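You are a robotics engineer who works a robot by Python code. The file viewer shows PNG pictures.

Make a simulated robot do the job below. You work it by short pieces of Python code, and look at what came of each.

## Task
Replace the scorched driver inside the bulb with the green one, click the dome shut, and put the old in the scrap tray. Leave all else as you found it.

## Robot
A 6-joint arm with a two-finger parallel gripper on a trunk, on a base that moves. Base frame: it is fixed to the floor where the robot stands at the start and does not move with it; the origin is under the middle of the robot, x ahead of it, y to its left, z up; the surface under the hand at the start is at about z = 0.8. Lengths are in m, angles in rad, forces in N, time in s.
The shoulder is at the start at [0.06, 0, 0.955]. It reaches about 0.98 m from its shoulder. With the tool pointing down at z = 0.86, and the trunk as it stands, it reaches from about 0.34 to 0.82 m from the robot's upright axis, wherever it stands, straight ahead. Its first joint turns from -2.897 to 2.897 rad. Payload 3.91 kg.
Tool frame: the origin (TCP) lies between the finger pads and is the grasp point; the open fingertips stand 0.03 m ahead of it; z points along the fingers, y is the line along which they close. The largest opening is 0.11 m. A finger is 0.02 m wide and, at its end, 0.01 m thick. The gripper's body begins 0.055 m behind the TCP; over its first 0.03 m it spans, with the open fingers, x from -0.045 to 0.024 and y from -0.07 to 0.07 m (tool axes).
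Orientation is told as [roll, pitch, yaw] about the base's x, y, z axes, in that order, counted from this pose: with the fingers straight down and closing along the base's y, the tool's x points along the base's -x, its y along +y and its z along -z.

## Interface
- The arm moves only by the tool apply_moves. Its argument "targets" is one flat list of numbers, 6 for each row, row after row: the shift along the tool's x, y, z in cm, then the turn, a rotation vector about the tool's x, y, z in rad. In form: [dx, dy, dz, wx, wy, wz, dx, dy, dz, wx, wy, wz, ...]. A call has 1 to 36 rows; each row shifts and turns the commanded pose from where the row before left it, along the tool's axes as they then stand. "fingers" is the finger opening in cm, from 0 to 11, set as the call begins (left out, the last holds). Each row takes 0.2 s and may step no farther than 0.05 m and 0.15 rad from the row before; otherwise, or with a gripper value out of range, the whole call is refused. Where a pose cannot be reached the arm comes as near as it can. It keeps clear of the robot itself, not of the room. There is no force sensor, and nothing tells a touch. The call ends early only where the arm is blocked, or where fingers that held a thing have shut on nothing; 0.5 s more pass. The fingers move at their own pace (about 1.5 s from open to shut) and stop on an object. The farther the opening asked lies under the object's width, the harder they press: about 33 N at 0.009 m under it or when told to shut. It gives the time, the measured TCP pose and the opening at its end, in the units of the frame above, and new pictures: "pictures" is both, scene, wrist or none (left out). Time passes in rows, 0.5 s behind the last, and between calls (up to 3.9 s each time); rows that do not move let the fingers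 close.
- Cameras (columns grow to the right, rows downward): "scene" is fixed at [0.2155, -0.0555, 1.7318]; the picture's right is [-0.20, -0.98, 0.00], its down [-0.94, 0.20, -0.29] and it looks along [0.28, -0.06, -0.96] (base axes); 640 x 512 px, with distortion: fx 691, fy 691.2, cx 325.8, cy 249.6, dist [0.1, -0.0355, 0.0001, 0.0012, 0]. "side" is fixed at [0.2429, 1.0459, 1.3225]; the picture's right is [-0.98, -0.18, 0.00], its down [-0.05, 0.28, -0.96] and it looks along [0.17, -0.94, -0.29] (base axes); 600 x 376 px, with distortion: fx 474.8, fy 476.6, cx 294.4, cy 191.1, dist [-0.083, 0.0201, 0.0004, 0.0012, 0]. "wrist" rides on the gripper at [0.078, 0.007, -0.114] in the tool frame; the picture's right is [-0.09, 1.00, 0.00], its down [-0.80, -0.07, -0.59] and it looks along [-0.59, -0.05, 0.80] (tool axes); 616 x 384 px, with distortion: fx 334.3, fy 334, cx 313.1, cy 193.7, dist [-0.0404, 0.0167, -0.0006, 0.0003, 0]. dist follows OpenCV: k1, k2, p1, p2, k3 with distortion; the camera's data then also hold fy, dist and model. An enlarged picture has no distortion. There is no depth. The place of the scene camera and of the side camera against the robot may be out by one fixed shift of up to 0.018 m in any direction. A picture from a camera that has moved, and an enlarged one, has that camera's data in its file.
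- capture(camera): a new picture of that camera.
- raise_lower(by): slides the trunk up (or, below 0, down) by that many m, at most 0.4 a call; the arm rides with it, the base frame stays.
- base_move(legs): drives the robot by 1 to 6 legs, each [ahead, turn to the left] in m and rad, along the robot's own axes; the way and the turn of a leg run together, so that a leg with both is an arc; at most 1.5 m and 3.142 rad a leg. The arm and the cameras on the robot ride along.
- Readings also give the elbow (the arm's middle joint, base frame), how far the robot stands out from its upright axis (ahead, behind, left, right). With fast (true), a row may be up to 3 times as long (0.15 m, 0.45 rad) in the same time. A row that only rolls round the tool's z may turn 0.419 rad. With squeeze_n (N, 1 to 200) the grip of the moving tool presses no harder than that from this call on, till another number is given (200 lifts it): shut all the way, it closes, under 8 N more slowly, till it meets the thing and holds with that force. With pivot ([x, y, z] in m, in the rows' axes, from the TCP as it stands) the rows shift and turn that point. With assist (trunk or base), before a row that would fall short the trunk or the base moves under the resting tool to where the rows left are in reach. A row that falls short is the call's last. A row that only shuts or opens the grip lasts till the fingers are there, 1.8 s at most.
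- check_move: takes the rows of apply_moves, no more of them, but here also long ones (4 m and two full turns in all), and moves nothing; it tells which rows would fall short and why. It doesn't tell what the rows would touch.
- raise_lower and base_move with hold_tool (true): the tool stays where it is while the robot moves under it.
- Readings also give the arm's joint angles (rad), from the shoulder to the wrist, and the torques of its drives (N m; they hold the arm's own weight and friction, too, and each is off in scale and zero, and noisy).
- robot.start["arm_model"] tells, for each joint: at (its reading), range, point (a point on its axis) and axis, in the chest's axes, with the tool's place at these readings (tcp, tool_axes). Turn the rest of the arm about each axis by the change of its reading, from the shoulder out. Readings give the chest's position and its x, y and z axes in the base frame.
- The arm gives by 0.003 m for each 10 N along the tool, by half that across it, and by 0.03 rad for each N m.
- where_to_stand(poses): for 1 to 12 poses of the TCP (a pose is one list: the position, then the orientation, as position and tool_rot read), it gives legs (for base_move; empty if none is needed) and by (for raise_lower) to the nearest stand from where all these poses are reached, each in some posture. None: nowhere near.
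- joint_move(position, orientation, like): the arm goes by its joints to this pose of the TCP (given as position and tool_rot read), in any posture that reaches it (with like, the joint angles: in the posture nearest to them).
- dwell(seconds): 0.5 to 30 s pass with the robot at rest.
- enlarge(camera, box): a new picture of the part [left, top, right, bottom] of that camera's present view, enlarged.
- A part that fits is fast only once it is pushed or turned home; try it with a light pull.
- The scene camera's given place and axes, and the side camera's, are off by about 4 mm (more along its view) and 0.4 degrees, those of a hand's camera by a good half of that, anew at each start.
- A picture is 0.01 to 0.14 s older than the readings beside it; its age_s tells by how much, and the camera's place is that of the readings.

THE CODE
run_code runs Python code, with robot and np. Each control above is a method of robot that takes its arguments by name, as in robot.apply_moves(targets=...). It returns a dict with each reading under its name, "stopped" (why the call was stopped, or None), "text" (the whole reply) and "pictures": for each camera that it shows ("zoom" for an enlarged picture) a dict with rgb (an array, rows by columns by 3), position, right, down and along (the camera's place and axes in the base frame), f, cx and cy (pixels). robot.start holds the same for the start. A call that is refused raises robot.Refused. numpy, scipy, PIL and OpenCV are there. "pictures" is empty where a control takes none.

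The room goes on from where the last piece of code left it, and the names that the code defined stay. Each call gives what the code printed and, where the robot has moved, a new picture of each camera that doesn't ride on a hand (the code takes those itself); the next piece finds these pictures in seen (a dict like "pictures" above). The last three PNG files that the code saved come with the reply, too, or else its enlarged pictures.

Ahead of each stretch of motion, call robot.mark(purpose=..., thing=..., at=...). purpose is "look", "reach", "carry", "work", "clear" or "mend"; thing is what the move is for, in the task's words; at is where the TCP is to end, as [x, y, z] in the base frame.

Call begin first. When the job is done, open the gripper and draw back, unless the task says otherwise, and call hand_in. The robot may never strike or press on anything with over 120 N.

Request:
begin()

```text
The code runs in /workdir/runs/start0.
time: 0.0
position: [0.3605, 0.2333, 1.1281]
tool_rot: [-0.001, -0.001, -0.002]
opening: 0.1099
joint angles: [-0.66, -0.072, 0.0, 1.81, 0.0, 1.403, 0.66]
joint torques: [0.45, -8.81, -0.28, -7.82, -0.02, -0.02, -0.03]
elbow: [0.0686, 0.0056, 1.3553]
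trunk travel left (down, up): [-0.38, 0.23]
robot x, y, heading: [0.0046, -0.0007, -0.002]
stands out: [0.415, 0.26, 0.303, 0.263]
chest position: [-0.0001, 0.0007, 0.9544]
chest axes: [[1.0, 0.0, 0.0], [0.0, 1.0, 0.0], [0.0, 0.0, 1.0]]
at 0 s; pictures: scene, side
```

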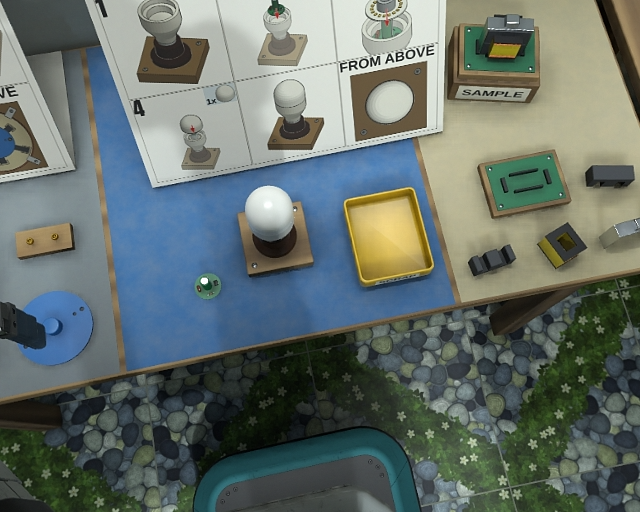

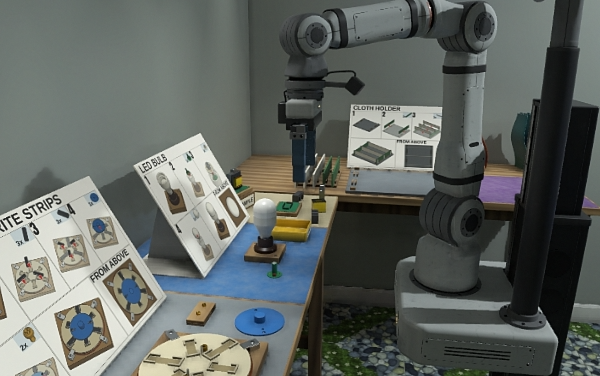

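```python
from PIL import Image
import cv2
def save(p,name):
    Image.fromarray(p['rgb']).save(name)
print(robot.start.keys())
print(robot.start['arm_model'])
r=robot.enlarge(camera='scene',box=[90,0,460,200]); save(r['pictures']['zoom'],'a.png')
print({k:v for k,v in r['pictures']['zoom'].items() if k!='rgb'}, r['pictures']['zoom']['rgb'].shape)
r=robot.enlarge(camera='scene',box=[180,170,340,310]); save(r['pictures']['zoom'],'b.png')
r=robot.enlarge(camera='side',box=[130,130,260,280]); save(r['pictures']['zoom'],'c.png')
```

```text
dict_keys(['stopped', 'text', 'time', 'position', 'tool_rot', 'opening', 'joint angles', 'joint torques', 'elbow', 'trunk travel left (down, up)', 'robot x, y, heading', 'stands out', 'chest position', 'chest axes', 'pictures', 'arm_model'])
{'at': [-0.66008, -0.07121, 0.0, 1.80938, 0.0, 1.40342, 0.66008], 'range': [[-2.86234, 2.86234], [-1.46608, 2.05949], [0.0, 0.0], [0.03491, 2.56563], [-2.86234, 2.86234], [-2.00713, 2.00713], [-3.00197, 3.00197]], 'point': [[0.06, 0.0, -0.1598], [0.06, 0.0, 0.0002], [0.0532, -0.0053, 0.1199], [0.0673, 0.0056, 0.4018], [0.1645, 0.0811, 0.4194], [0.3605, 0.2332, 0.3775], [0.3605, 0.2332, 0.3075]], 'axis': [[0.0, 0.0, -1.0], [-0.6131, 0.79, 0.0], [0.0, 0.0, 0.0], [-0.6131, 0.79, 0.0], [0.7789, 0.6046, -0.1666], [-0.6131, 0.79, 0.0], [0.0001, 0.0, -1.0]], 'slides': [False, False, False, False, False, False, False], 'tcp': [0.3605, 0.2332, 0.1725], 'tool_axes': [[-1.0, 0.0, -0.0001], [0.0, 1.0, 0.0], [0.0001, 0.0, -1.0]]}
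{'position': array([ 0.2155, -0.0555,  1.7318]), 'right': array([-0.2048, -0.9788,  0.    ]), 'down': array([-0.9381,  0.1963, -0.2854]), 'along': array([ 0.2794, -0.0585, -0.9584]), 'f': 1205.0, 'cx': 407.0, 'cy': 456.1, 'age_s': 0.041} (512, 640, 3)
at 0 s; pictures: a.png, b.png, c.png
```

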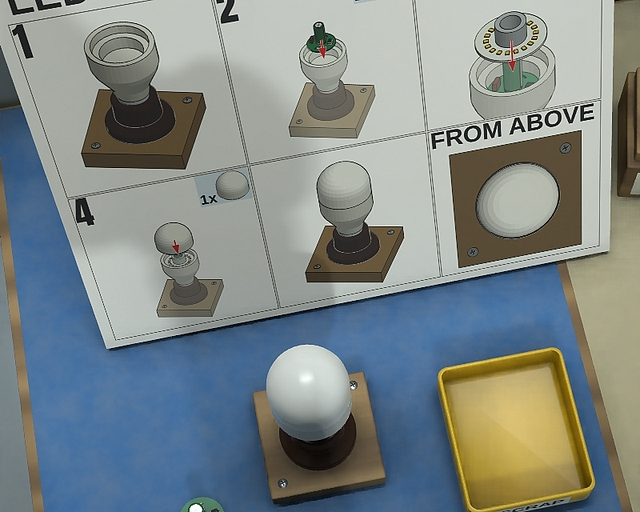

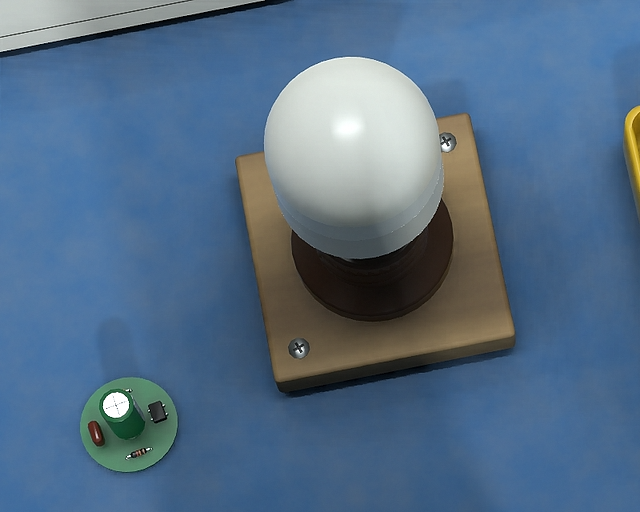

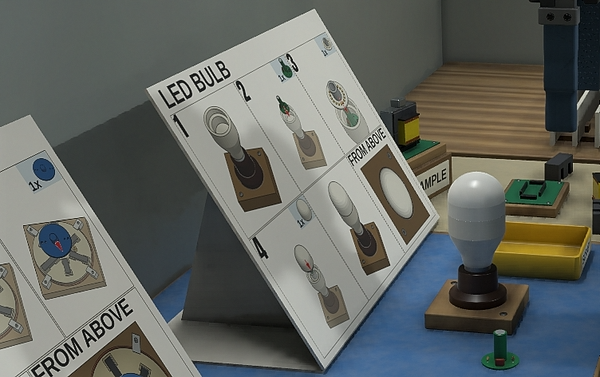

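```python
r=robot.enlarge(camera='scene',box=[335,0,441,85]); save(r['pictures']['zoom'],'a.png')
r=robot.enlarge(camera='scene',box=[230,0,336,85]); save(r['pictures']['zoom'],'b.png')
r=robot.enlarge(camera='scene',box=[115,0,221,85]); save(r['pictures']['zoom'],'c.png')
```

```text
at 0 s; pictures: a.png, b.png, c.png
```

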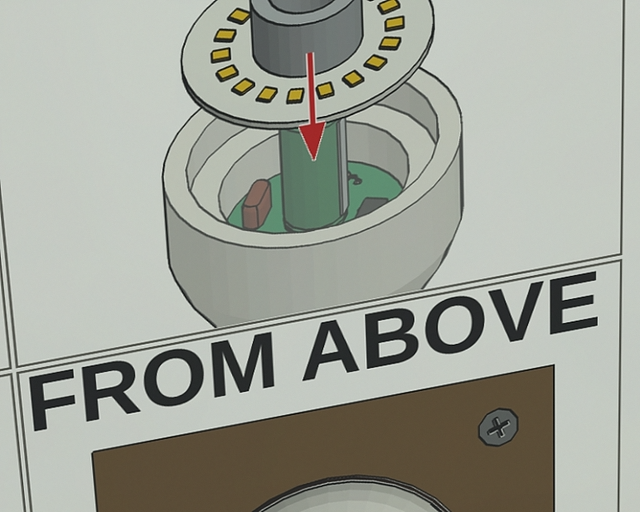

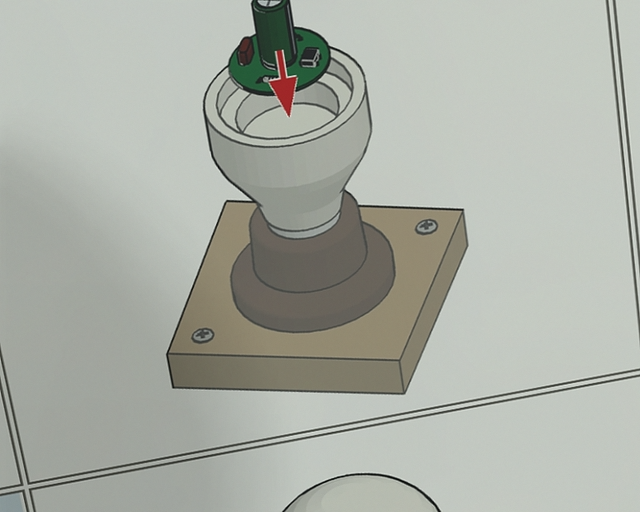

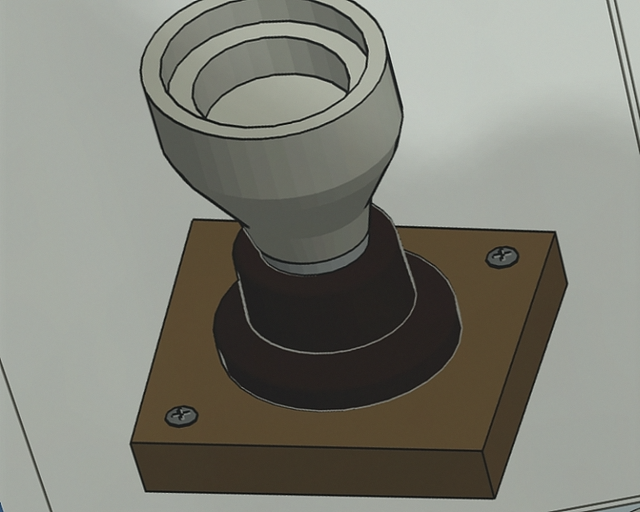

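```python
r=robot.enlarge(camera='scene',box=[150,85,256,170]); save(r['pictures']['zoom'],'a.png')
r=robot.enlarge(camera='side',box=[215,190,315,290]); zs_bulb=r['pictures']['zoom']; save(zs_bulb,'b.png')
r=robot.enlarge(camera='side',box=[150,130,230,190]); save(r['pictures']['zoom'],'c.png')
```

```text
at 0 s; pictures: a.png, b.png, c.png
```

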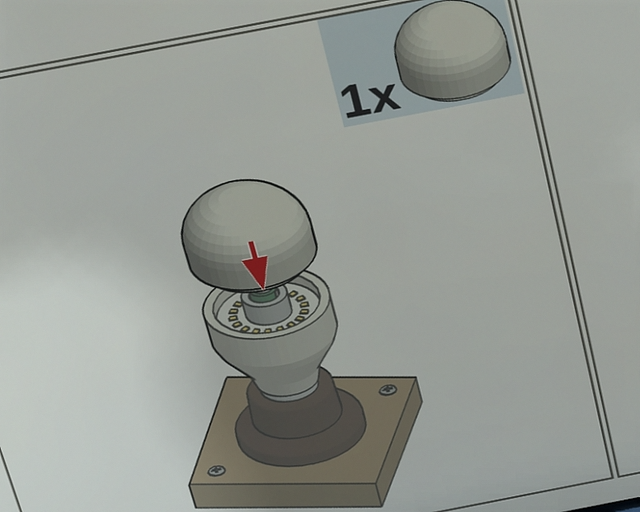

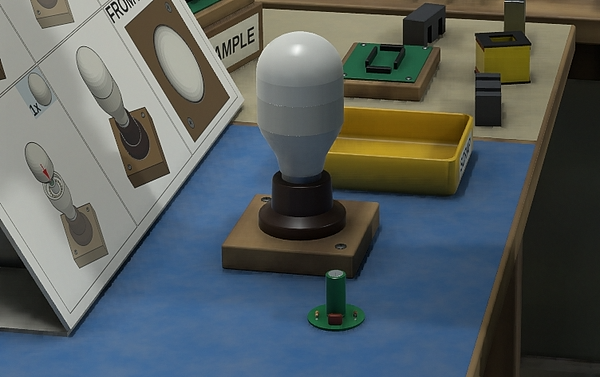

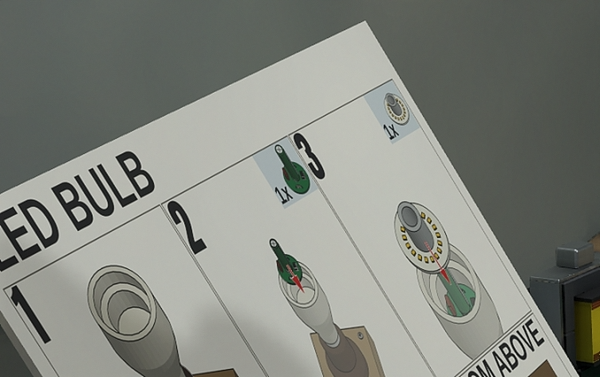

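```python
def zoom(cam,box,name=None):
    p=robot.enlarge(camera=cam,box=box)['pictures']['zoom']
    if name: save(p,name)
    return p
def ray(p,u,v):
    d=p['along']+p['right']*(u-p['cx'])/p['f']+p['down']*(v-p['cy'])/p['f']
    return np.array(p['position']),d/np.linalg.norm(d)
def proj(p,X):
    d=np.array(X)-p['position']; z=d@p['along']
    return np.stack([p['cx']+p['f']*(d@p['right'])/z,p['cy']+p['f']*(d@p['down'])/z],-1)
def onz(p,u,v,z):
    o,d=ray(p,u,v); return o+d*(z-o[2])/d[2]
def tri(*rays):
    A=np.zeros((3,3));b=np.zeros(3)
    for o,d in rays:
        M=np.eye(3)-np.outer(d,d);A+=M;b+=M@o
    X=np.linalg.solve(A,b)
    return X,[np.linalg.norm(np.cross(X-o,d)) for o,d in rays]
S1=zoom('side',[232,194,298,256],'a.png')
S2=zoom('side',[250,250,300,286],'b.png')
C1=zoom('scene',[180,255,240,305],'c.png')
for p in (S1,S2,C1): print(p['f'],p['cx'],p['cy'],p['rgb'].shape)
```

```text
2886.7 479.3 -17.8 (377, 600, 3)
4945.6 503.4 -612.3 (377, 600, 3)
7095.6 1505.5 -55.5 (512, 640, 3)
at 0 s; pictures: a.png, b.png, c.png
```

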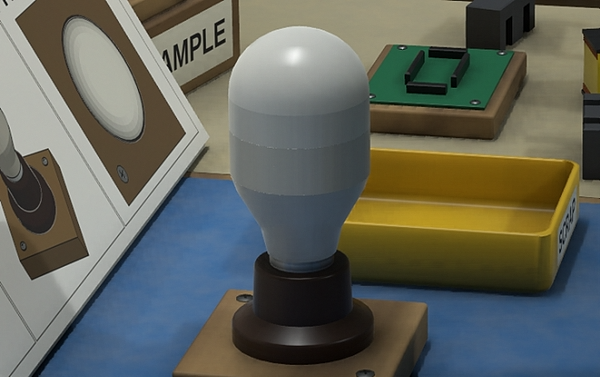

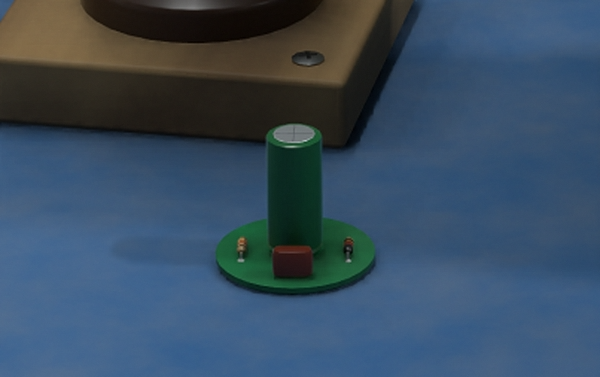

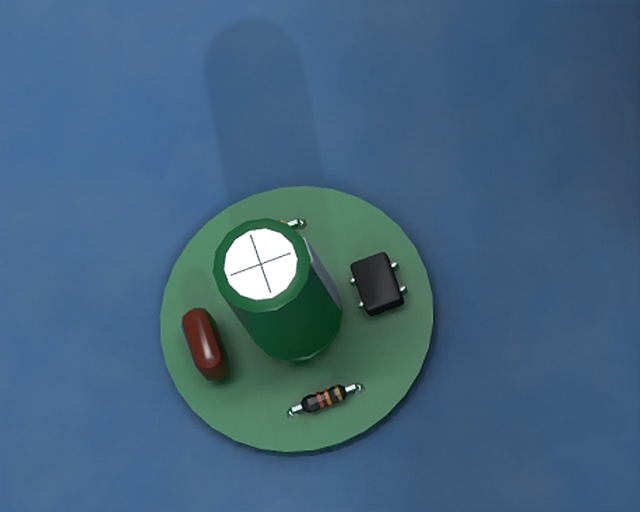

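```python
print('cap top',tri(ray(S2,294,133),ray(C1,261,264)))
print('disc',tri(ray(S2,296,253),ray(C1,297,318)))
C2=zoom('scene',[225,180,325,285],'a.png')
w=robot.capture(camera='wrist'); W0=w['pictures']['wrist']; save(W0,'b.png'); print({k:v for k,v in W0.items() if k!='rgb'})
C3=zoom('scene',[90,130,470,400],'c.png')
```

```text
cap top (array([0.46700546, 0.05629705, 0.84342674]), [np.float64(0.0016696254159347193), np.float64(0.0016696254159346941)])
disc (array([0.46694139, 0.05645702, 0.81390599]), [np.float64(0.0015989300075179964), np.float64(0.001598930007518005)])
{'position': array([0.282 , 0.2397, 1.241 ]), 'right': array([8.850e-02, 9.961e-01, 7.000e-04]), 'down': array([ 0.8005, -0.0716,  0.5951]), 'along': array([ 0.5928, -0.0521, -0.8037]), 'f': 334.3, 'cx': 313.1, 'cy': 193.7, 'fy': 334.0, 'dist': array([-0.0404,  0.0167, -0.0006,  0.0003,  0.    ]), 'model': 'radial', 'age_s': 0.028}
at 0 s; pictures: a.png, b.png, c.png
```

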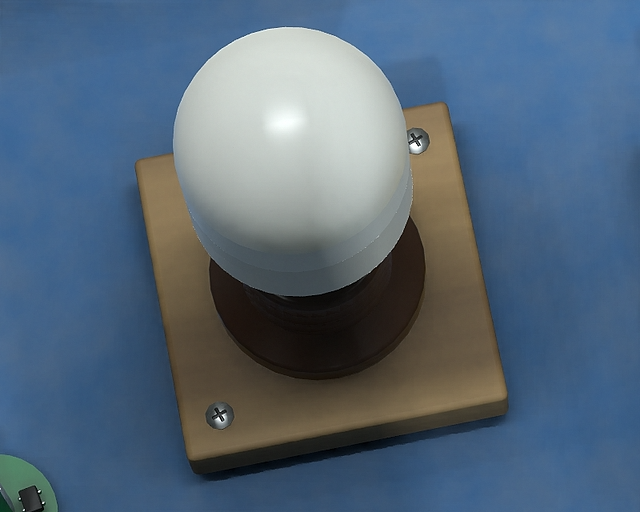

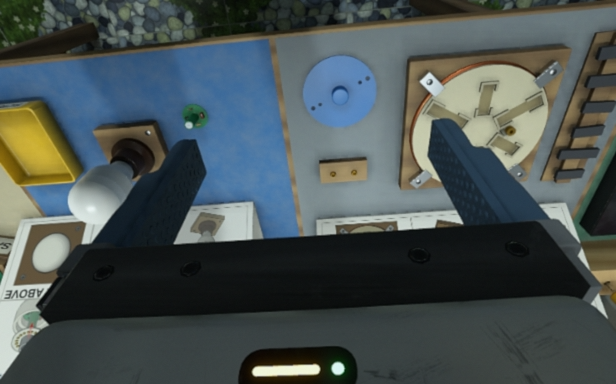

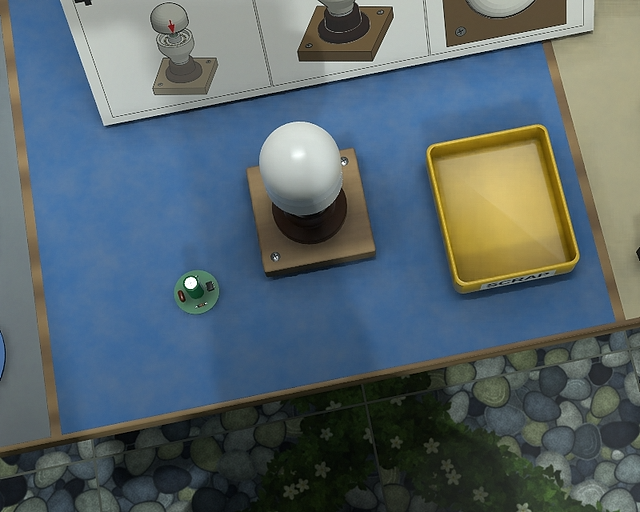

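```python
Wz1=zoom('wrist',[120,85,222,149],'a.png')
Wz2=zoom('wrist',[50,115,200,230],'b.png')
Wz3=zoom('wrist',[290,50,400,190],'c.png')
for p in (Wz1,Wz2,Wz3): print({k:v for k,v in p.items() if k!='rgb'})
```

```text
{'position': array([0.282 , 0.2397, 1.241 ]), 'right': array([8.850e-02, 9.961e-01, 7.000e-04]), 'down': array([ 0.8005, -0.0716,  0.5951]), 'along': array([ 0.5928, -0.0521, -0.8037]), 'f': 1967.4, 'cx': 1153.7, 'cy': 649.2, 'age_s': 0.028}
{'position': array([0.282 , 0.2397, 1.241 ]), 'right': array([8.850e-02, 9.961e-01, 7.000e-04]), 'down': array([ 0.8005, -0.0716,  0.5951]), 'along': array([ 0.5928, -0.0521, -0.8037]), 'f': 1095.4, 'cx': 934.1, 'cy': 262.9, 'age_s': 0.028}
{'position': array([0.282 , 0.2397, 1.241 ]), 'right': array([8.850e-02, 9.961e-01, 7.000e-04]), 'down': array([ 0.8005, -0.0716,  0.5951]), 'along': array([ 0.5928, -0.0521, -0.8037]), 'f': 910.8, 'cx': 220.3, 'cy': 395.0, 'age_s': 0.028}
at 0 s; pictures: a.png, b.png, c.png
```

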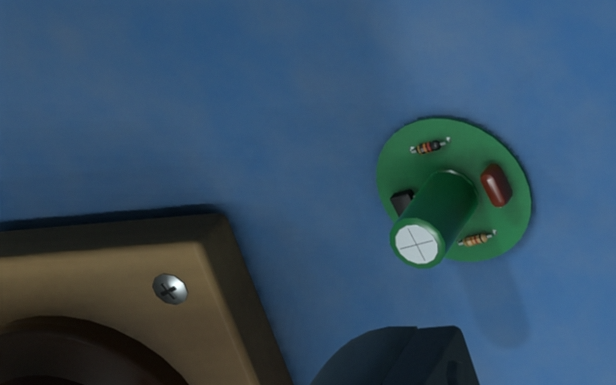

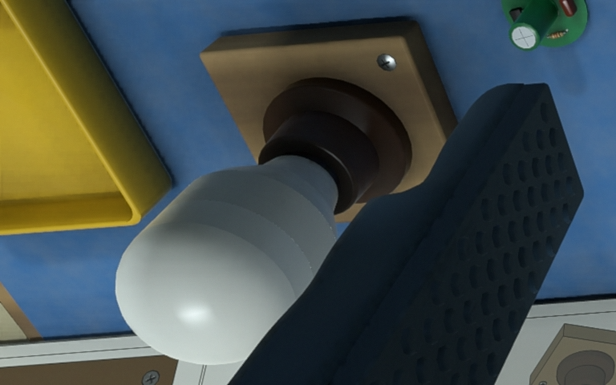

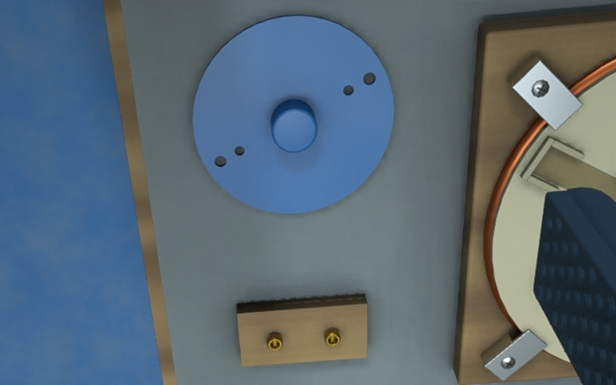

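```python
C4=zoom('scene',[0,210,120,370],'a.png')
S3=zoom('side',[270,110,350,200],'b.png')
S4=zoom('side',[180,285,295,345],'c.png')
```

```text
at 0 s; pictures: a.png, b.png, c.png
```

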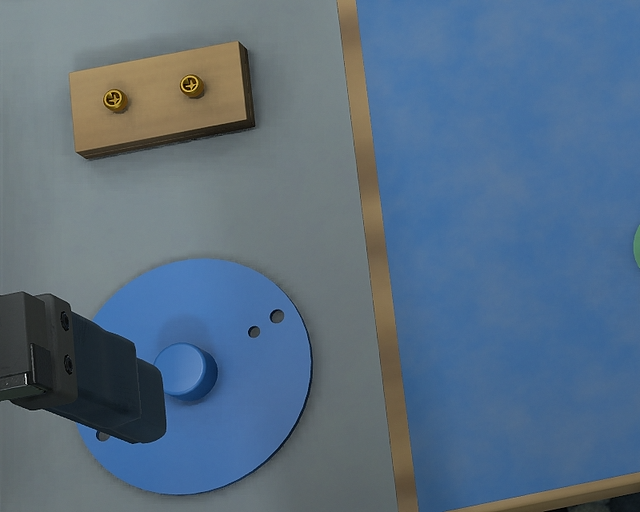

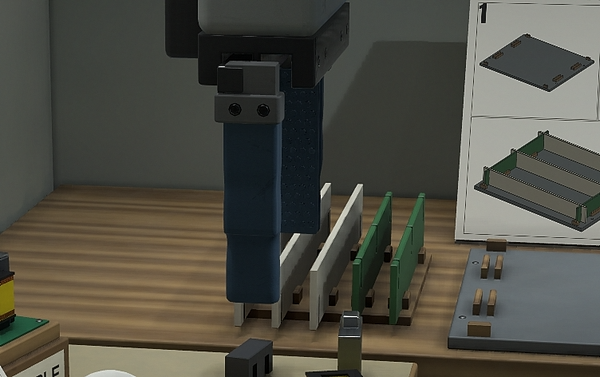

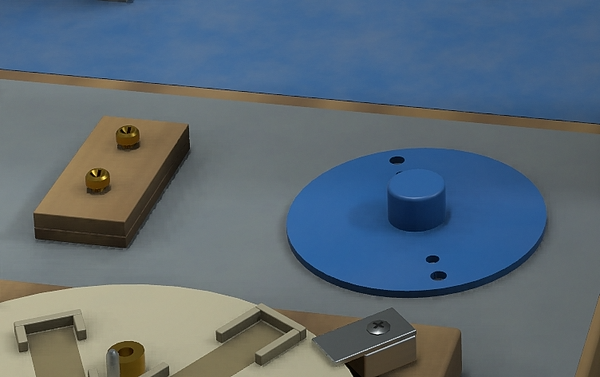

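```python
L={'cap':[(S2,294,133),(C1,261,264),(Wz1,417,244)],
'screw':[(S2,308,57),(C2,219.5,414),(Wz1,169.5,290)],
'br1':[(S4,127.5,131),(C4,190,84),(Wz3,275,344)],
'br2':[(S4,97,174),(C4,114,99),(Wz3,333,340)],
'hole':[(S4,397,160),(C4,277,316),(Wz3,220.5,161)],
'knob':[(S4,416,183),(C4,179,369),(Wz3,294,131)]}
np.set_printoptions(precision=4,suppress=True)
for k,v in L.items():
    R=[ray(*a) for a in v]
    for n,idx in (('side+scene',(0,1)),('side+wr',(0,2)),('scene+wr',(1,2))):
        X,e=tri(*[R[i] for i in idx]); print(k,n,X,round(e[0],4))
for dx in(-.01,.01):
  for dy in (.055,.065,-.055,-.065):
    X=[0.3605+dx,0.2333+dy,1.0981]; print(dx,dy,proj(S3,X),proj(C4,X))
```

```text
cap side+scene [0.467  0.0563 0.8434] 0.0017
cap side+wr [0.4598 0.0627 0.844 ] 0.0079
cap scene+wr [0.4644 0.0567 0.8265] 0.0055
screw side+scene [ 0.4787 -0.0116  0.8307] 0.0018
screw side+wr [ 0.471  -0.0026  0.8322] 0.008
screw scene+wr [ 0.4765 -0.0122  0.8127] 0.0054
br1 side+scene [0.5725 0.2449 0.8306] 0.0005
br1 side+wr [0.5658 0.2456 0.8266] 0.0083
br1 scene+wr [0.5773 0.2494 0.8035] 0.0062
br2 side+scene [0.5725 0.277  0.8306] 0.0006
br2 side+wr [0.566  0.2774 0.8266] 0.0082
br2 scene+wr [0.5786 0.2831 0.8012] 0.0059
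hole side+scene [0.4695 0.224  0.8163] 0.001
hole side+wr [0.463  0.2249 0.8143] 0.0077
hole scene+wr [0.467  0.2262 0.7995] 0.0062
knob side+scene [0.4519 0.2613 0.8302] 0.0011
knob side+wr [0.4459 0.2609 0.8277] 0.0076
knob scene+wr [0.4486 0.2634 0.8156] 0.0062
-0.01 0.055 [304.8245 327.0494] [-244.8169  561.8347]
-0.01 0.065 [301.1987 334.0445] [-281.049   569.2641]
-0.01 -0.055 [339.698  259.7683] [149.3046 481.0203]
-0.01 -0.065 [342.4742 254.4121] [184.7358 473.7551]
0.01 0.055 [255.6388 324.5726] [-247.7917  491.5236]
0.01 0.065 [251.4424 331.5081] [-283.7051  498.8218]
0.01 -0.055 [296.0234 257.828 ] [142.9023 412.1284]
0.01 -0.065 [299.2401 252.5118] [178.0289 404.9902]
at 0 s; pictures: none, as the robot has not moved
```

```python
Wf1=zoom('wrist',[100,130,240,245],'a.png')
Wf2=zoom('wrist',[410,110,550,225],'b.png')
def Rtool(rpy):
    from scipy.spatial.transform import Rotation as Rot
    return Rot.from_euler('xyz',rpy).as_matrix()@np.diag([-1,1,-1])
P0=np.array(robot.start['position']); R0=Rtool(robot.start['tool_rot'])
print(R0.T@(W0['position']-P0), R0.T@W0['right'],R0.T@W0['down'],R0.T@W0['along'])
for dx in(-.01,.01):
  for dy in (.055,.065):
    print(dx,dy,proj(Wf1,P0+R0@[dx,-dy,.03]),proj(Wf2,P0+R0@[dx,dy,.03]))
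S5=zoom('side',[280,140,330,190],'c.png')
print(w.keys(), w['text'])
```

```text
[ 0.0784  0.0061 -0.113 ] [-0.0865  0.9963 -0.0016] [-0.8012 -0.0706 -0.5942] [-0.5921 -0.0501  0.8043]
-0.01 0.055 [439.3768 149.4535] [125.9195 162.4616]
-0.01 0.065 [376.2175 154.1865] [193.6777 157.3839]
0.01 0.055 [401.5616  33.4618] [142.4305  38.2984]
0.01 0.065 [333.8195  38.9126] [215.5025  32.4187]
dict_keys(['stopped', 'text', 'taken', 'pictures']) taken
at 0 s; pictures: a.png, b.png, c.png
```

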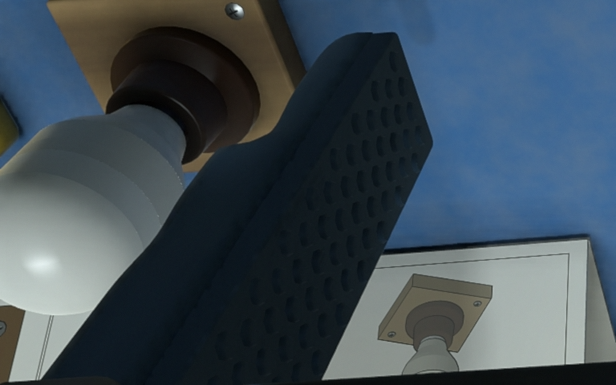

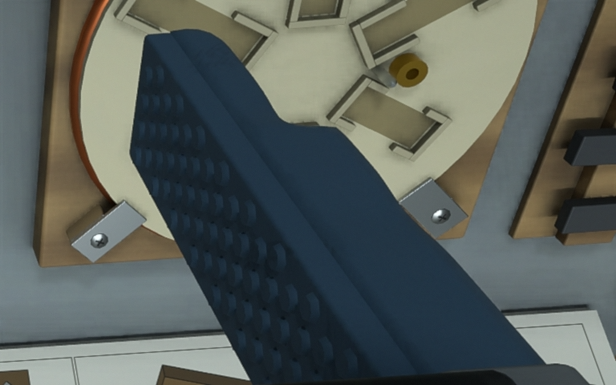

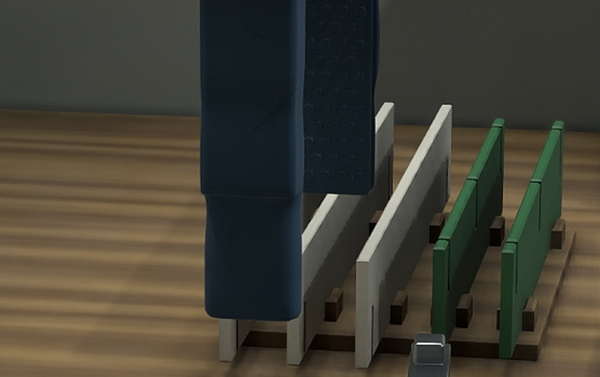

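```python
from scipy.optimize import least_squares
from scipy.spatial.transform import Rotation as Rot
RD=np.diag([-1.,1,-1])
cmdP=np.array([0.3605,0.2332,1.1273]); cmdR=RD.copy()
# wrist cam nominal in tool frame
wc_p=RD.T@(W0['position']-cmdP); wc_R=RD.T@np.stack([W0['right'],W0['down'],W0['along']],1)
def kind(p):
    if np.linalg.norm(p['position']-[0.2155,-0.0555,1.7318])<0.08: return 'scene'
    if np.linalg.norm(p['position']-[0.2429,1.0459,1.3225])<0.08: return 'side'
    return 'wrist'
def corr(p,x):
    k=kind(p); i={'scene':3,'side':9,'wrist':15}[k]
    M=np.stack([p['right'],p['down'],p['along']],1)
    pos=p['position']+M@x[i:i+3]+(x[:3] if k!='wrist' else 0)
    M=M@Rot.from_rotvec(x[i+3:i+6]).as_matrix()
    return dict(position=pos,right=M[:,0],down=M[:,1],along=M[:,2],f=p['f'],cx=p['cx'],cy=p['cy'],rgb=p['rgb'])
T0=lambda v: np.array([0.3605,0.2332,1.1273])+RD@np.array(v)
K=[(Wf1,T0([.01,-.055,.03]),395,33,2),(Wf1,T0([-.01,-.055,.03]),434,144,2),(Wf2,T0([.01,.055,.03]),147,35,2),(Wf2,T0([-.01,.055,.03]),130,155,2),
   (S5,T0([0,.064,.03]),253,319,3),(S5,T0([0.01,-.055,.03]),373,195,3),(C4,T0([0,-.064,.03]),164,403,4)]
sig=np.array([.01]*3+[.003,.003,.005]+[.005]*3+[.003,.003,.005]+[.005]*3+[.0015,.0015,.0025]+[.003]*3)
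def BA():
    names=list(L); X0=np.concatenate([tri(*[ray(*a) for a in L[k]])[0] for k in names])
    def res(x):
        r=[x[:21]/sig]
        for j,k in enumerate(names):
            X=x[21+3*j:24+3*j]
            for p,u,v in L[k]:
                s=np.hypot(1.0,0.0002*p['f']/np.linalg.norm(X-p['position']))
                r.append((proj(corr(p,x),X)-[u,v])/s)
        for p,X,u,v,s in K: r.append((proj(corr(p,x),X)-[u,v])/s)
        return np.concatenate(r)
    s=least_squares(res,np.concatenate([np.zeros(21),X0]),x_scale=0.001)
    cov=np.linalg.inv(s.jac.T@s.jac); sd=np.sqrt(np.diag(cov))
    print('cost',s.cost,len(s.fun)); print(s.x[:21].reshape(-1,3))
    for j,k in enumerate(names): print(k,s.x[21+3*j:24+3*j],sd[21+3*j:24+3*j])
    return s.x[:21],{k:s.x[21+3*j:24+3*j] for j,k in enumerate(names)},s
cal,LM,s=BA()
cc=lambda p:corr(p,cal)
print('dome centre',tri(ray(cc(S1),299.5,96),ray(cc(C2),292,146)))
Xd=tri(ray(cc(S1),299.5,96),ray(cc(C2),292,146))[0]
print('diam',141/S1['f']*((Xd-S1['position'])@S1['along']),237/C2['f']*((Xd-cc(C2)['position'])@C2['along']))
def ony(p,u,v,y):
    o,d=ray(p,u,v); return o+d*(y-o[1])/d[1]
for n,(u,v) in dict(eq=(299,116),seam=(299,151),cone=(299,194)).items(): print(n,ony(cc(S1),u,v,Xd[1]+0.028))
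for n,(u,v,z) in dict(tray1=(428,146,.825),tray2=(546,124,.825),tray3=(580,264,.825),tray4=(456,290,.825),board1=(105,125,.8),board2=(593,33,.8),edge1=(62,434,.8),edge2=(615,320,.8),matl=(30,150,.8)).items(): print(n,onz(cc(C3),u,v,z))
```

```text
cost 11.59788640942247 71
[[-0.0081  0.0053 -0.0102]
 [-0.0012  0.0011  0.0081]
 [ 0.0021  0.0043 -0.003 ]
 [ 0.0009 -0.0022 -0.0002]
 [-0.0042  0.0016 -0.0022]
 [ 0.0003 -0.0003  0.0023]
 [-0.0013 -0.0013  0.0002]]
cap [0.4583 0.0575 0.829 ] [0.0012 0.0013 0.0023]
screw [ 0.47   -0.01    0.8162] [0.0013 0.0018 0.0026]
br1 [0.5641 0.2453 0.8152] [0.0016 0.0009 0.0022]
br2 [0.5642 0.2774 0.8151] [0.0016 0.0009 0.0022]
hole [0.461  0.2242 0.801 ] [0.0011 0.0008 0.0022]
knob [0.4435 0.2611 0.8149] [0.001  0.0008 0.0021]
dome centre (array([ 0.504 , -0.0445,  0.9224]), [np.float64(0.0003288879149682588), np.float64(0.00032888791496833014)])
diam 0.05798850890350436 0.05904756567242627
eq [ 0.4978 -0.0165  0.9239]
seam [ 0.498  -0.0165  0.9089]
cone [ 0.4983 -0.0165  0.8903]
tray1 [ 0.5335 -0.1474  0.825 ]
tray2 [ 0.5329 -0.2455  0.825 ]
tray3 [ 0.4129 -0.2434  0.825 ]
tray4 [ 0.4121 -0.1435  0.825 ]
board1 [0.6152 0.11   0.8   ]
board2 [ 0.6152 -0.3105  0.8   ]
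edge1 [0.3677 0.1766 0.8   ]
edge2 [ 0.3683 -0.2648  0.8   ]
matl [0.6056 0.1737 0.8   ]
at 0 s; pictures: none, as the robot has not moved
```

```python
hist=[]
def rows_for(wps,yaw=None,vmax=0.04,acc=0.014,rc=0.02,vend=None):
    """rows for a rounded polyline from the commanded pose, eased in and out"""
    P=[cmdP.copy()]+[np.array(w,float) for w in wps]
    pts=[P[0]]
    for i in range(1,len(P)-1):
        a,b,c=P[i-1],P[i],P[i+1]
        r1=min(rc,np.linalg.norm(b-a)/2); r2=min(rc,np.linalg.norm(c-b)/2)
        s=b+(a-b)/np.linalg.norm(a-b)*r1; e=b+(c-b)/np.linalg.norm(c-b)*r2
        for t in np.linspace(0,1,15): pts.append((1-t)**2*s+2*t*(1-t)*b+t*t*e)
    pts.append(P[-1]); pts=np.array(pts)
    S=np.r_[0,np.cumsum(np.linalg.norm(np.diff(pts,axis=0),axis=1))]; Ltot=S[-1]
    n=1
    while True:
        k=np.arange(n); st=np.minimum(np.minimum((k+.5)*acc,(n-k-.5)*(vend or acc)),vmax)
        if st.sum()>=Ltot: break
        n+=1
    ss=np.cumsum(st)/st.sum()*Ltot
    Q=np.stack([np.interp(ss,S,pts[:,j]) for j in range(3)],1)
    y0=Rot.from_matrix(cmdR@RD).as_euler('xyz')[2]; y1=y0 if yaw is None else yaw
    rows=[];p=cmdP.copy();R=cmdR.copy()
    for q,sv in zip(Q,ss):
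        Rn=Rot.from_euler('z',(y1-y0)*sv/max(Ltot,1e-9)).as_matrix()@cmdR
        rows.append(np.r_[R.T@(q-p)*100,Rot.from_matrix(R.T@Rn).as_rotvec()]); p=q;R=Rn
    return rows,p,R
def show(r):
    print('t',r['time'],'pos',r['position'],'rot',r['tool_rot'],'open',r['opening'],'stopped',r['stopped'],'cmd',cmdP)
    print('  tq',r['joint torques'],'q',r['joint angles'],'chest',r['chest position'])
def go(wps,yaw=None,vmax=0.04,acc=0.014,rc=0.02,vend=None,pre=0,**kw):
    global cmdP,cmdR
    rows,p,R=rows_for(wps,yaw,vmax,acc,rc,vend)
    rows=[np.zeros(6)]*pre+rows
    r=robot.apply_moves(targets=[float(v) for v in np.concatenate(rows)],**kw)
    cmdP,cmdR=p,R; hist.append((cmdP.copy(),r)); show(r); return r
def grip(f,**kw):
    r=robot.apply_moves(targets=[0.]*6,fingers=f,**kw); hist.append((cmdP.copy(),r)); show(r); return r
wps=[[0.504,-0.0445,1.03],[0.504,-0.0445,0.995]]
rows,_,_=rows_for(wps,rc=0.06)
print(len(rows)); print(robot.check_move(targets=[float(v) for v in np.concatenate(rows)])['text'])
print(robot.where_to_stand(poses=[[0.504,-0.0445,0.92,0,0,0],[0.458,0.0575,0.84,0,0,0],[0.53,0.12,0.83,0,0,0],[0.47,-0.195,0.84,0,0,0],[0.42,0.12,0.83,0,0,0]])['text'])
robot.mark(purpose='reach',thing='dome',at=[0.504,-0.0445,0.941])
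r=go(wps,rc=0.06,fingers=8.0,pictures='wrist')
W1=r['pictures']['wrist']; save(W1,'a.png'); print(r['text'])
print(W1['position']-cmdR@wc_p)
```

```text
12
every row is in reach
legs: []
by: 0.0
t 3.0 pos [0.5035, -0.0448, 0.9961] rot [-0.001, 0.001, -0.002] open 0.08 stopped None cmd [ 0.504  -0.0445  0.995 ]
  tq [0.08, -13.74, -0.15, -6.86, -0.12, -0.12, 0.02] q [0.101, 0.164, 0.0, 1.902, 0.0, 1.077, -0.101] chest [-0.0, 0.0006, 0.9544]
time: 3.0
position: [0.5035, -0.0448, 0.9961]
tool_rot: [-0.001, 0.001, -0.002]
opening: 0.08
joint angles: [0.101, 0.164, 0.0, 1.902, 0.0, 1.077, -0.101]
joint torques: [0.08, -13.74, -0.15, -6.86, -0.12, -0.12, 0.02]
elbow: [0.1619, -0.0122, 1.3424]
joints allow a turn about the tool's z of: [2.967, -2.793]
trunk travel left (down, up): [-0.38, 0.23]
robot x, y, heading: [0.0046, -0.0007, -0.002]
stands out: [0.55, 0.26, 0.263, 0.263]
chest position: [-0.0, 0.0006, 0.9544]
chest axes: [[1.0, 0.0, -0.0001], [0.0, 1.0, 0.0], [0.0001, 0.0, 1.0]]
[ 0.5033 -0.0437  0.9969]
at 3 s; pictures: scene, side, a.png
```

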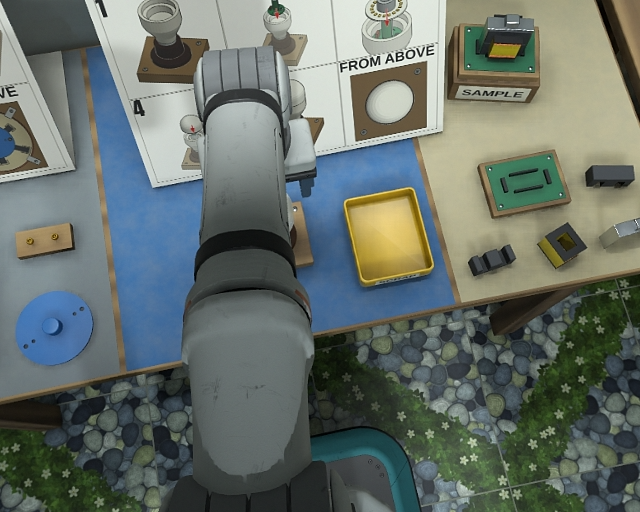

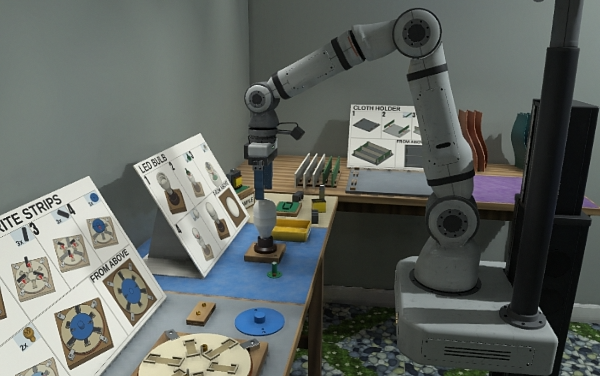

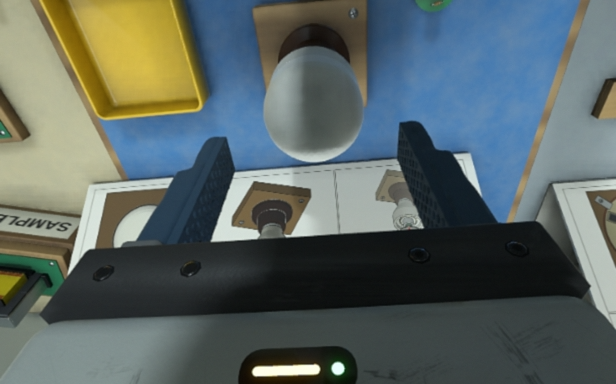

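```python
Wb1=zoom('wrist',[180,0,450,170],'a.png')
S6=zoom('side',[225,170,305,232],'b.png')
AM=robot.start['arm_model']
def FK(r):
    q=np.array(r['joint angles'])-AM['at']; p=np.array(AM['tcp']); R=np.array(AM['tool_axes']).T
    for i in range(6,-1,-1):
        a=np.array(AM['axis'][i]); 
        if not a.any(): continue
        Ri=Rot.from_rotvec(a/np.linalg.norm(a)*q[i]).as_matrix(); o=np.array(AM['point'][i]); p=o+Ri@(p-o); R=Ri@R
    Cx=np.array(r['chest axes']).T
    return np.array(r['chest position'])+Cx@p, Rot.from_matrix(Cx@R@RD).as_euler('xyz')
print(FK(r),FK(robot.start))
print({k:v for k,v in Wb1.items() if k!='rgb'})
from scipy.ndimage import map_coordinates, gaussian_filter
def edges(p,pts,nrm,half=6,sm=0.8):
    """strongest colour edge along each normal"""
    im=gaussian_filter(p['rgb'].astype(float),(sm,sm,0)); t=np.arange(-half,half+.01,.25); out=[];st=[]
    for a,n in zip(pts,nrm):
        xy=a+t[:,None]*n
        v=np.stack([map_coordinates(im[...,c],[xy[:,1],xy[:,0]],order=1,mode='nearest') for c in range(3)],1)
        g=np.linalg.norm(v[4:]-v[:-4],axis=1); i=g.argmax()
        lo,hi=max(0,i-5),min(len(g),i+6); ww=np.clip(g[lo:hi]-.6*g[i],0,None)+1e-9
        out.append(a+n*((t[2:-2][lo:hi]*ww).sum()/ww.sum())); st.append(g[i])
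    return np.array(out),np.array(st)
def draw(p,name,*sets):
    im=cv2.resize(p['rgb'],None,fx=2,fy=2,interpolation=cv2.INTER_CUBIC)
    for s_,c in zip(sets,[(255,0,0),(0,255,0),(255,255,0),(255,0,255),(0,255,255)]*3):
        for u,v in np.reshape(s_,(-1,2)): cv2.circle(im,(int(round(2*u+.5)),int(round(2*v+.5))),1,c,-1)
    Image.fromarray(im).save(name)
def toolcam(p,c=None):
    """wrist picture with camera placed relative to TCP, in base-like axes (yaw 0)"""
    M=RD@wc_R
    q=dict(position=RD@wc_p,right=M[:,0],down=M[:,1],along=M[:,2],f=p['f'],cx=p['cx'],cy=p['cy'],rgb=p['rgb'])
    return corr(q,cal if c is None else c)
```

```text
(array([ 0.5036, -0.0444,  0.9954]), array([0.0001, 0.0014, 0.    ])) (array([0.3603, 0.2338, 1.127 ]), array([ 0.0004, -0.0006, -0.    ]))
{'position': array([ 0.4248, -0.0372,  1.1106]), 'right': array([0.0869, 0.9962, 0.0002]), 'down': array([ 0.8013, -0.07  ,  0.5942]), 'along': array([ 0.5919, -0.0515, -0.8043]), 'f': 743.5, 'cx': 303.8, 'cy': 437.7, 'age_s': 0.036}
at 3 s; pictures: a.png, b.png
```

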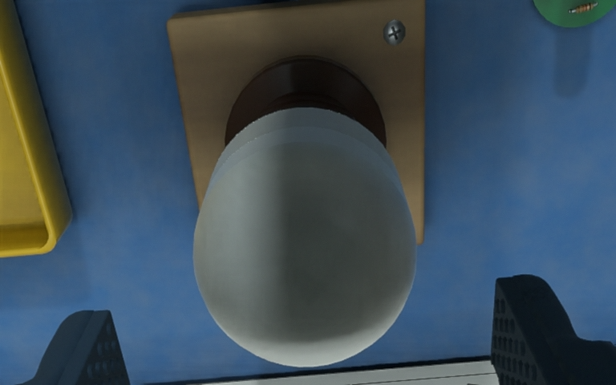

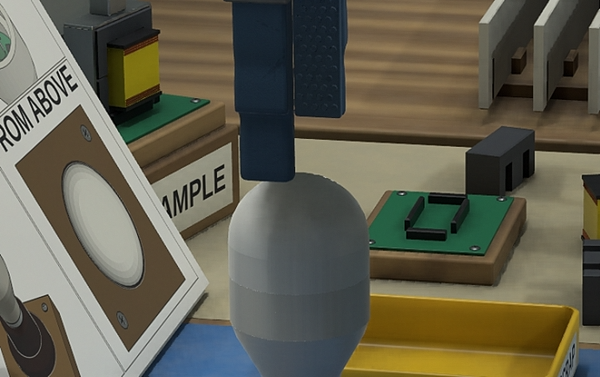

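```python
wc_p=(wc_p+RD.T@(W1['position']-cmdP)+np.array([0.078,0.007,-0.114])*2)/4
print(wc_p)
def at(p,P=None,R=None):
    P=cmdP if P is None else np.array(P); R=cmdR if R is None else R
    M=R@wc_R
    q=dict(p); q.update(position=P+R@wc_p,right=M[:,0],down=M[:,1],along=M[:,2]); return q
for p in (Wz1,Wz2,Wz3,Wf1,Wf2): p.update(at(p,[0.3605,0.2332,1.1273],RD))
Wb1=at(Wb1,[0.5038,-0.0444,0.9955])
def sphere_fit(p,X,rad,angs,half=7):
    q=cc(p); d=X-q['position']; D=np.linalg.norm(d); d/=D; al=np.arcsin(rad/D)
    for it in range(3):
        e1=q['right']-d*(q['right']@d); e1/=np.linalg.norm(e1); e2=np.cross(d,e1)
        a=np.radians(angs)[:,None]
        f=lambda al: proj(q,q['position']+d*np.cos(al)+np.sin(al)*(e1*np.cos(a)+e2*np.sin(a)))
        pts=f(al); n=f(al*1.01)-pts; n/=np.linalg.norm(n,axis=1)[:,None]
        E,st=edges(p,pts,n,half if it==0 else 3)
        Rr=np.array([ray(q,*e)[1] for e in E])
        def rs(x):
            dd=d+x[0]*e1+x[1]*e2; dd/=np.linalg.norm(dd); return (np.arccos(Rr@dd)-x[2])*p['f']
        s=least_squares(rs,[0,0,al],loss='soft_l1',f_scale=.5,x_scale=.001)
        d=d+s.x[0]*e1+s.x[1]*e2; d/=np.linalg.norm(d); al=s.x[2]
    print('rms',np.std(s.fun),'radius',np.sin(al)*D)
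    return proj(q,q['position']+d),E
c1,E1=sphere_fit(Wb1,Xd,.029,np.arange(5,176,4)); 
c2,E2=sphere_fit(C2,Xd,.029,np.arange(170,340,4));
c3,E3=sphere_fit(S1,Xd,.029,np.arange(185,356,4));
c4,E4=sphere_fit(Wz2,Xd,.029,np.arange(75,210,4));
print(c1,c2,c3,c4)
L['dome']=[(Wb1,*c1),(C2,*c2),(S1,*c3),(Wz2,*c4)]
L['screw'].append((Wb1,394.5,32.5))
T1=lambda v: np.array([0.5038,-0.0444,0.9955])+RD@np.array(v)
K+=[(Wb1,T1([.01,-.04,.03]),109,310,1.5),(Wb1,T1([.01,.04,.03]),497,278,1.5),(S6,T1([0,.049,.03]),267.5,181,1.5),(S6,T1([0.01,-.04,.03]),344.5,116,1.5)]
cal,LM,s=BA()
for p,X,u,v,_ in K: print(proj(cc(p),X)-[u,v])
for p,u,v in L['dome']: print('d',proj(cc(p),LM['dome'])-[u,v])
draw(Wb1,'a.png',E1); draw(S1,'b.png',E3)
```

```text
[ 0.0784  0.007  -0.1143]
rms 0.4475116287649167 radius 0.029153141527675848
rms 0.17751868194044976 radius 0.02911046400465449
rms 0.3581202769878746 radius 0.029631113688611523
rms 0.2878446892486743 radius 0.02942139184315162
[304.4271 255.2136] [290.2091 143.7657] [298.4867  97.154 ] [215.3269 283.7684]
cost 16.575419702303844 89
[[-0.0081  0.0047 -0.0107]
 [-0.0014  0.0015  0.0079]
 [ 0.0026  0.0042 -0.0024]
 [ 0.0005 -0.0024  0.0009]
 [-0.0037  0.002  -0.0015]
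 [ 0.0002 -0.0009  0.003 ]
 [-0.0019 -0.0029 -0.0005]]
cap [0.4582 0.0572 0.8295] [0.0004 0.0004 0.0007]
screw [ 0.4699 -0.0103  0.8167] [0.0004 0.0004 0.0007]
br1 [0.5639 0.2448 0.8158] [0.0008 0.0006 0.0011]
br2 [0.5639 0.2767 0.8157] [0.0008 0.0006 0.0012]
hole [0.4609 0.2237 0.8016] [0.0007 0.0006 0.0011]
knob [0.4434 0.2606 0.8154] [0.0007 0.0006 0.0011]
dome [ 0.504  -0.0445  0.9221] [0.0004 0.0003 0.0006]
[ 0.7068 -2.8875]
[0.8096 3.2359]
[-1.1226 -2.0457]
[-0.747   3.9559]
[ 0.4907 -0.4691]
[-1.5647 -1.5167]
[-3.1884  2.1641]
[ 1.711  -1.4711]
[-1.4092 -1.056 ]
[ 0.8661 -1.6228]
[-1.2149  0.5215]
d [0.2003 0.5258]
d [0.2843 0.585 ]
d [0.6878 0.5685]
d [0.056  0.8461]
at 3 s; pictures: a.png, b.png
```

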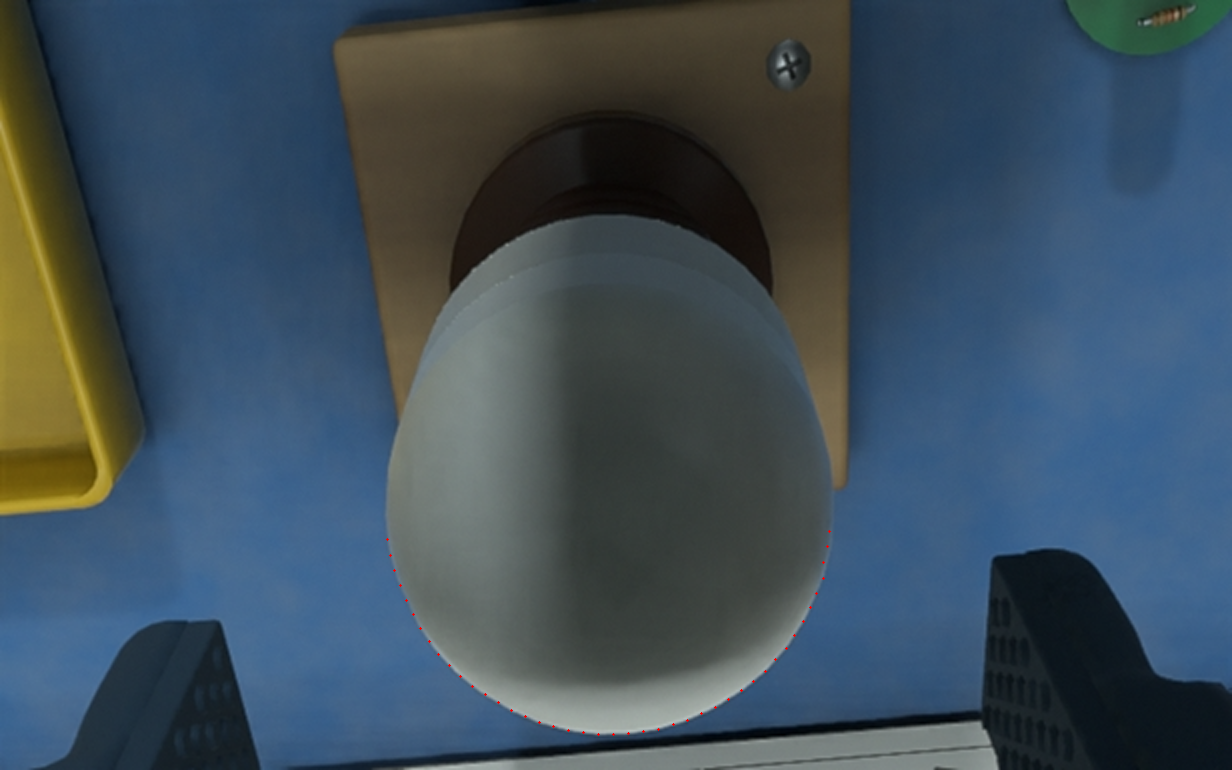

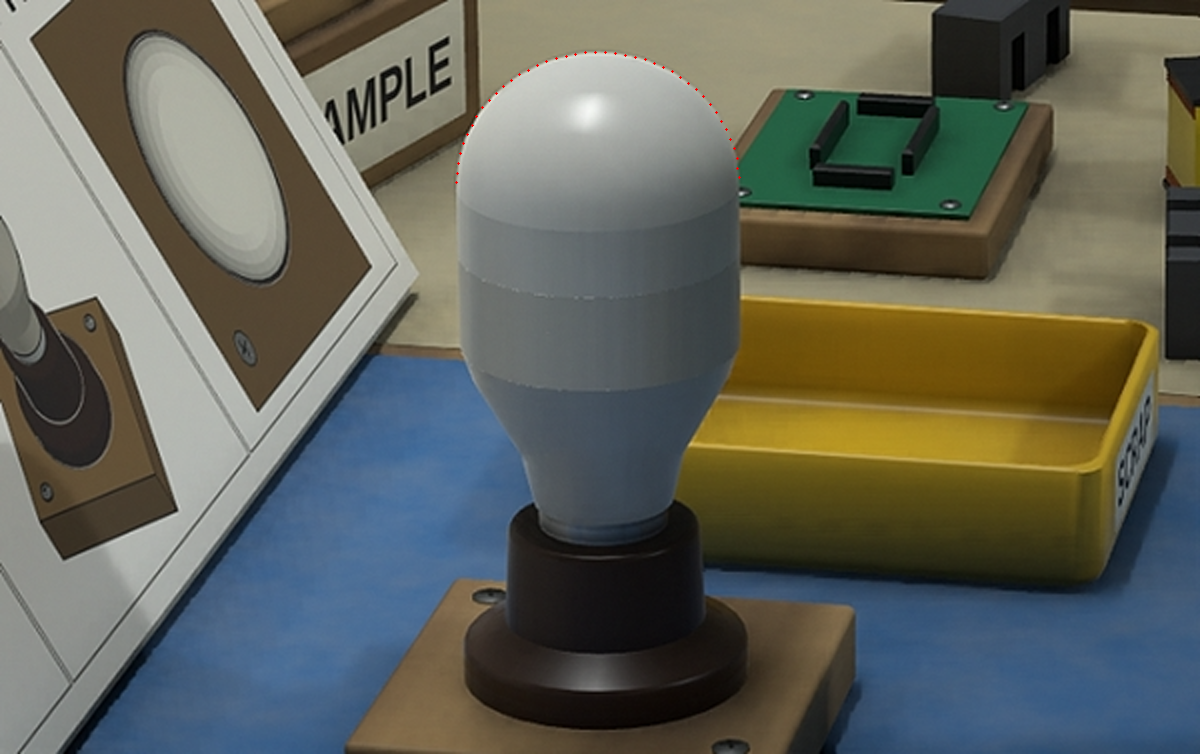

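```python
print('seam',ony(cc(S1),285,148,-0.0445+0.029))
BX,BY=0.504,-0.0445
r=go([[BX,BY,0.941]],acc=0.01)
Wg0=at(zoom('wrist',[180,40,450,250],'a.png'))
r=grip(4.9)
Wg1=at(zoom('wrist',[180,40,450,250],'b.png'))
Sg1=zoom('side',[232,194,298,256],'c.png')
```

```text
seam [ 0.5032 -0.0155  0.9107]
t 4.3 pos [0.5054, -0.0422, 0.9407] rot [-0.001, -0.001, -0.002] open 0.08 stopped None cmd [ 0.504  -0.0445  0.941 ]
  tq [0.05, -14.89, -0.56, -6.62, -0.06, -0.01, -0.03] q [0.096, 0.227, 0.0, 1.981, 0.0, 0.932, -0.096] chest [0.0001, 0.0007, 0.9544]
t 5.0 pos [0.505, -0.0445, 0.9409] rot [-0.003, -0.001, -0.002] open 0.0576 stopped None cmd [ 0.504  -0.0445  0.941 ]
  tq [-1.9, -13.88, -0.14, -6.74, 0.88, 0.07, 0.04] q [0.099, 0.229, 0.0, 1.981, -0.002, 0.932, -0.098] chest [-0.0, 0.0003, 0.9544]
at 5 s; pictures: scene, side, a.png, b.png, c.png
```

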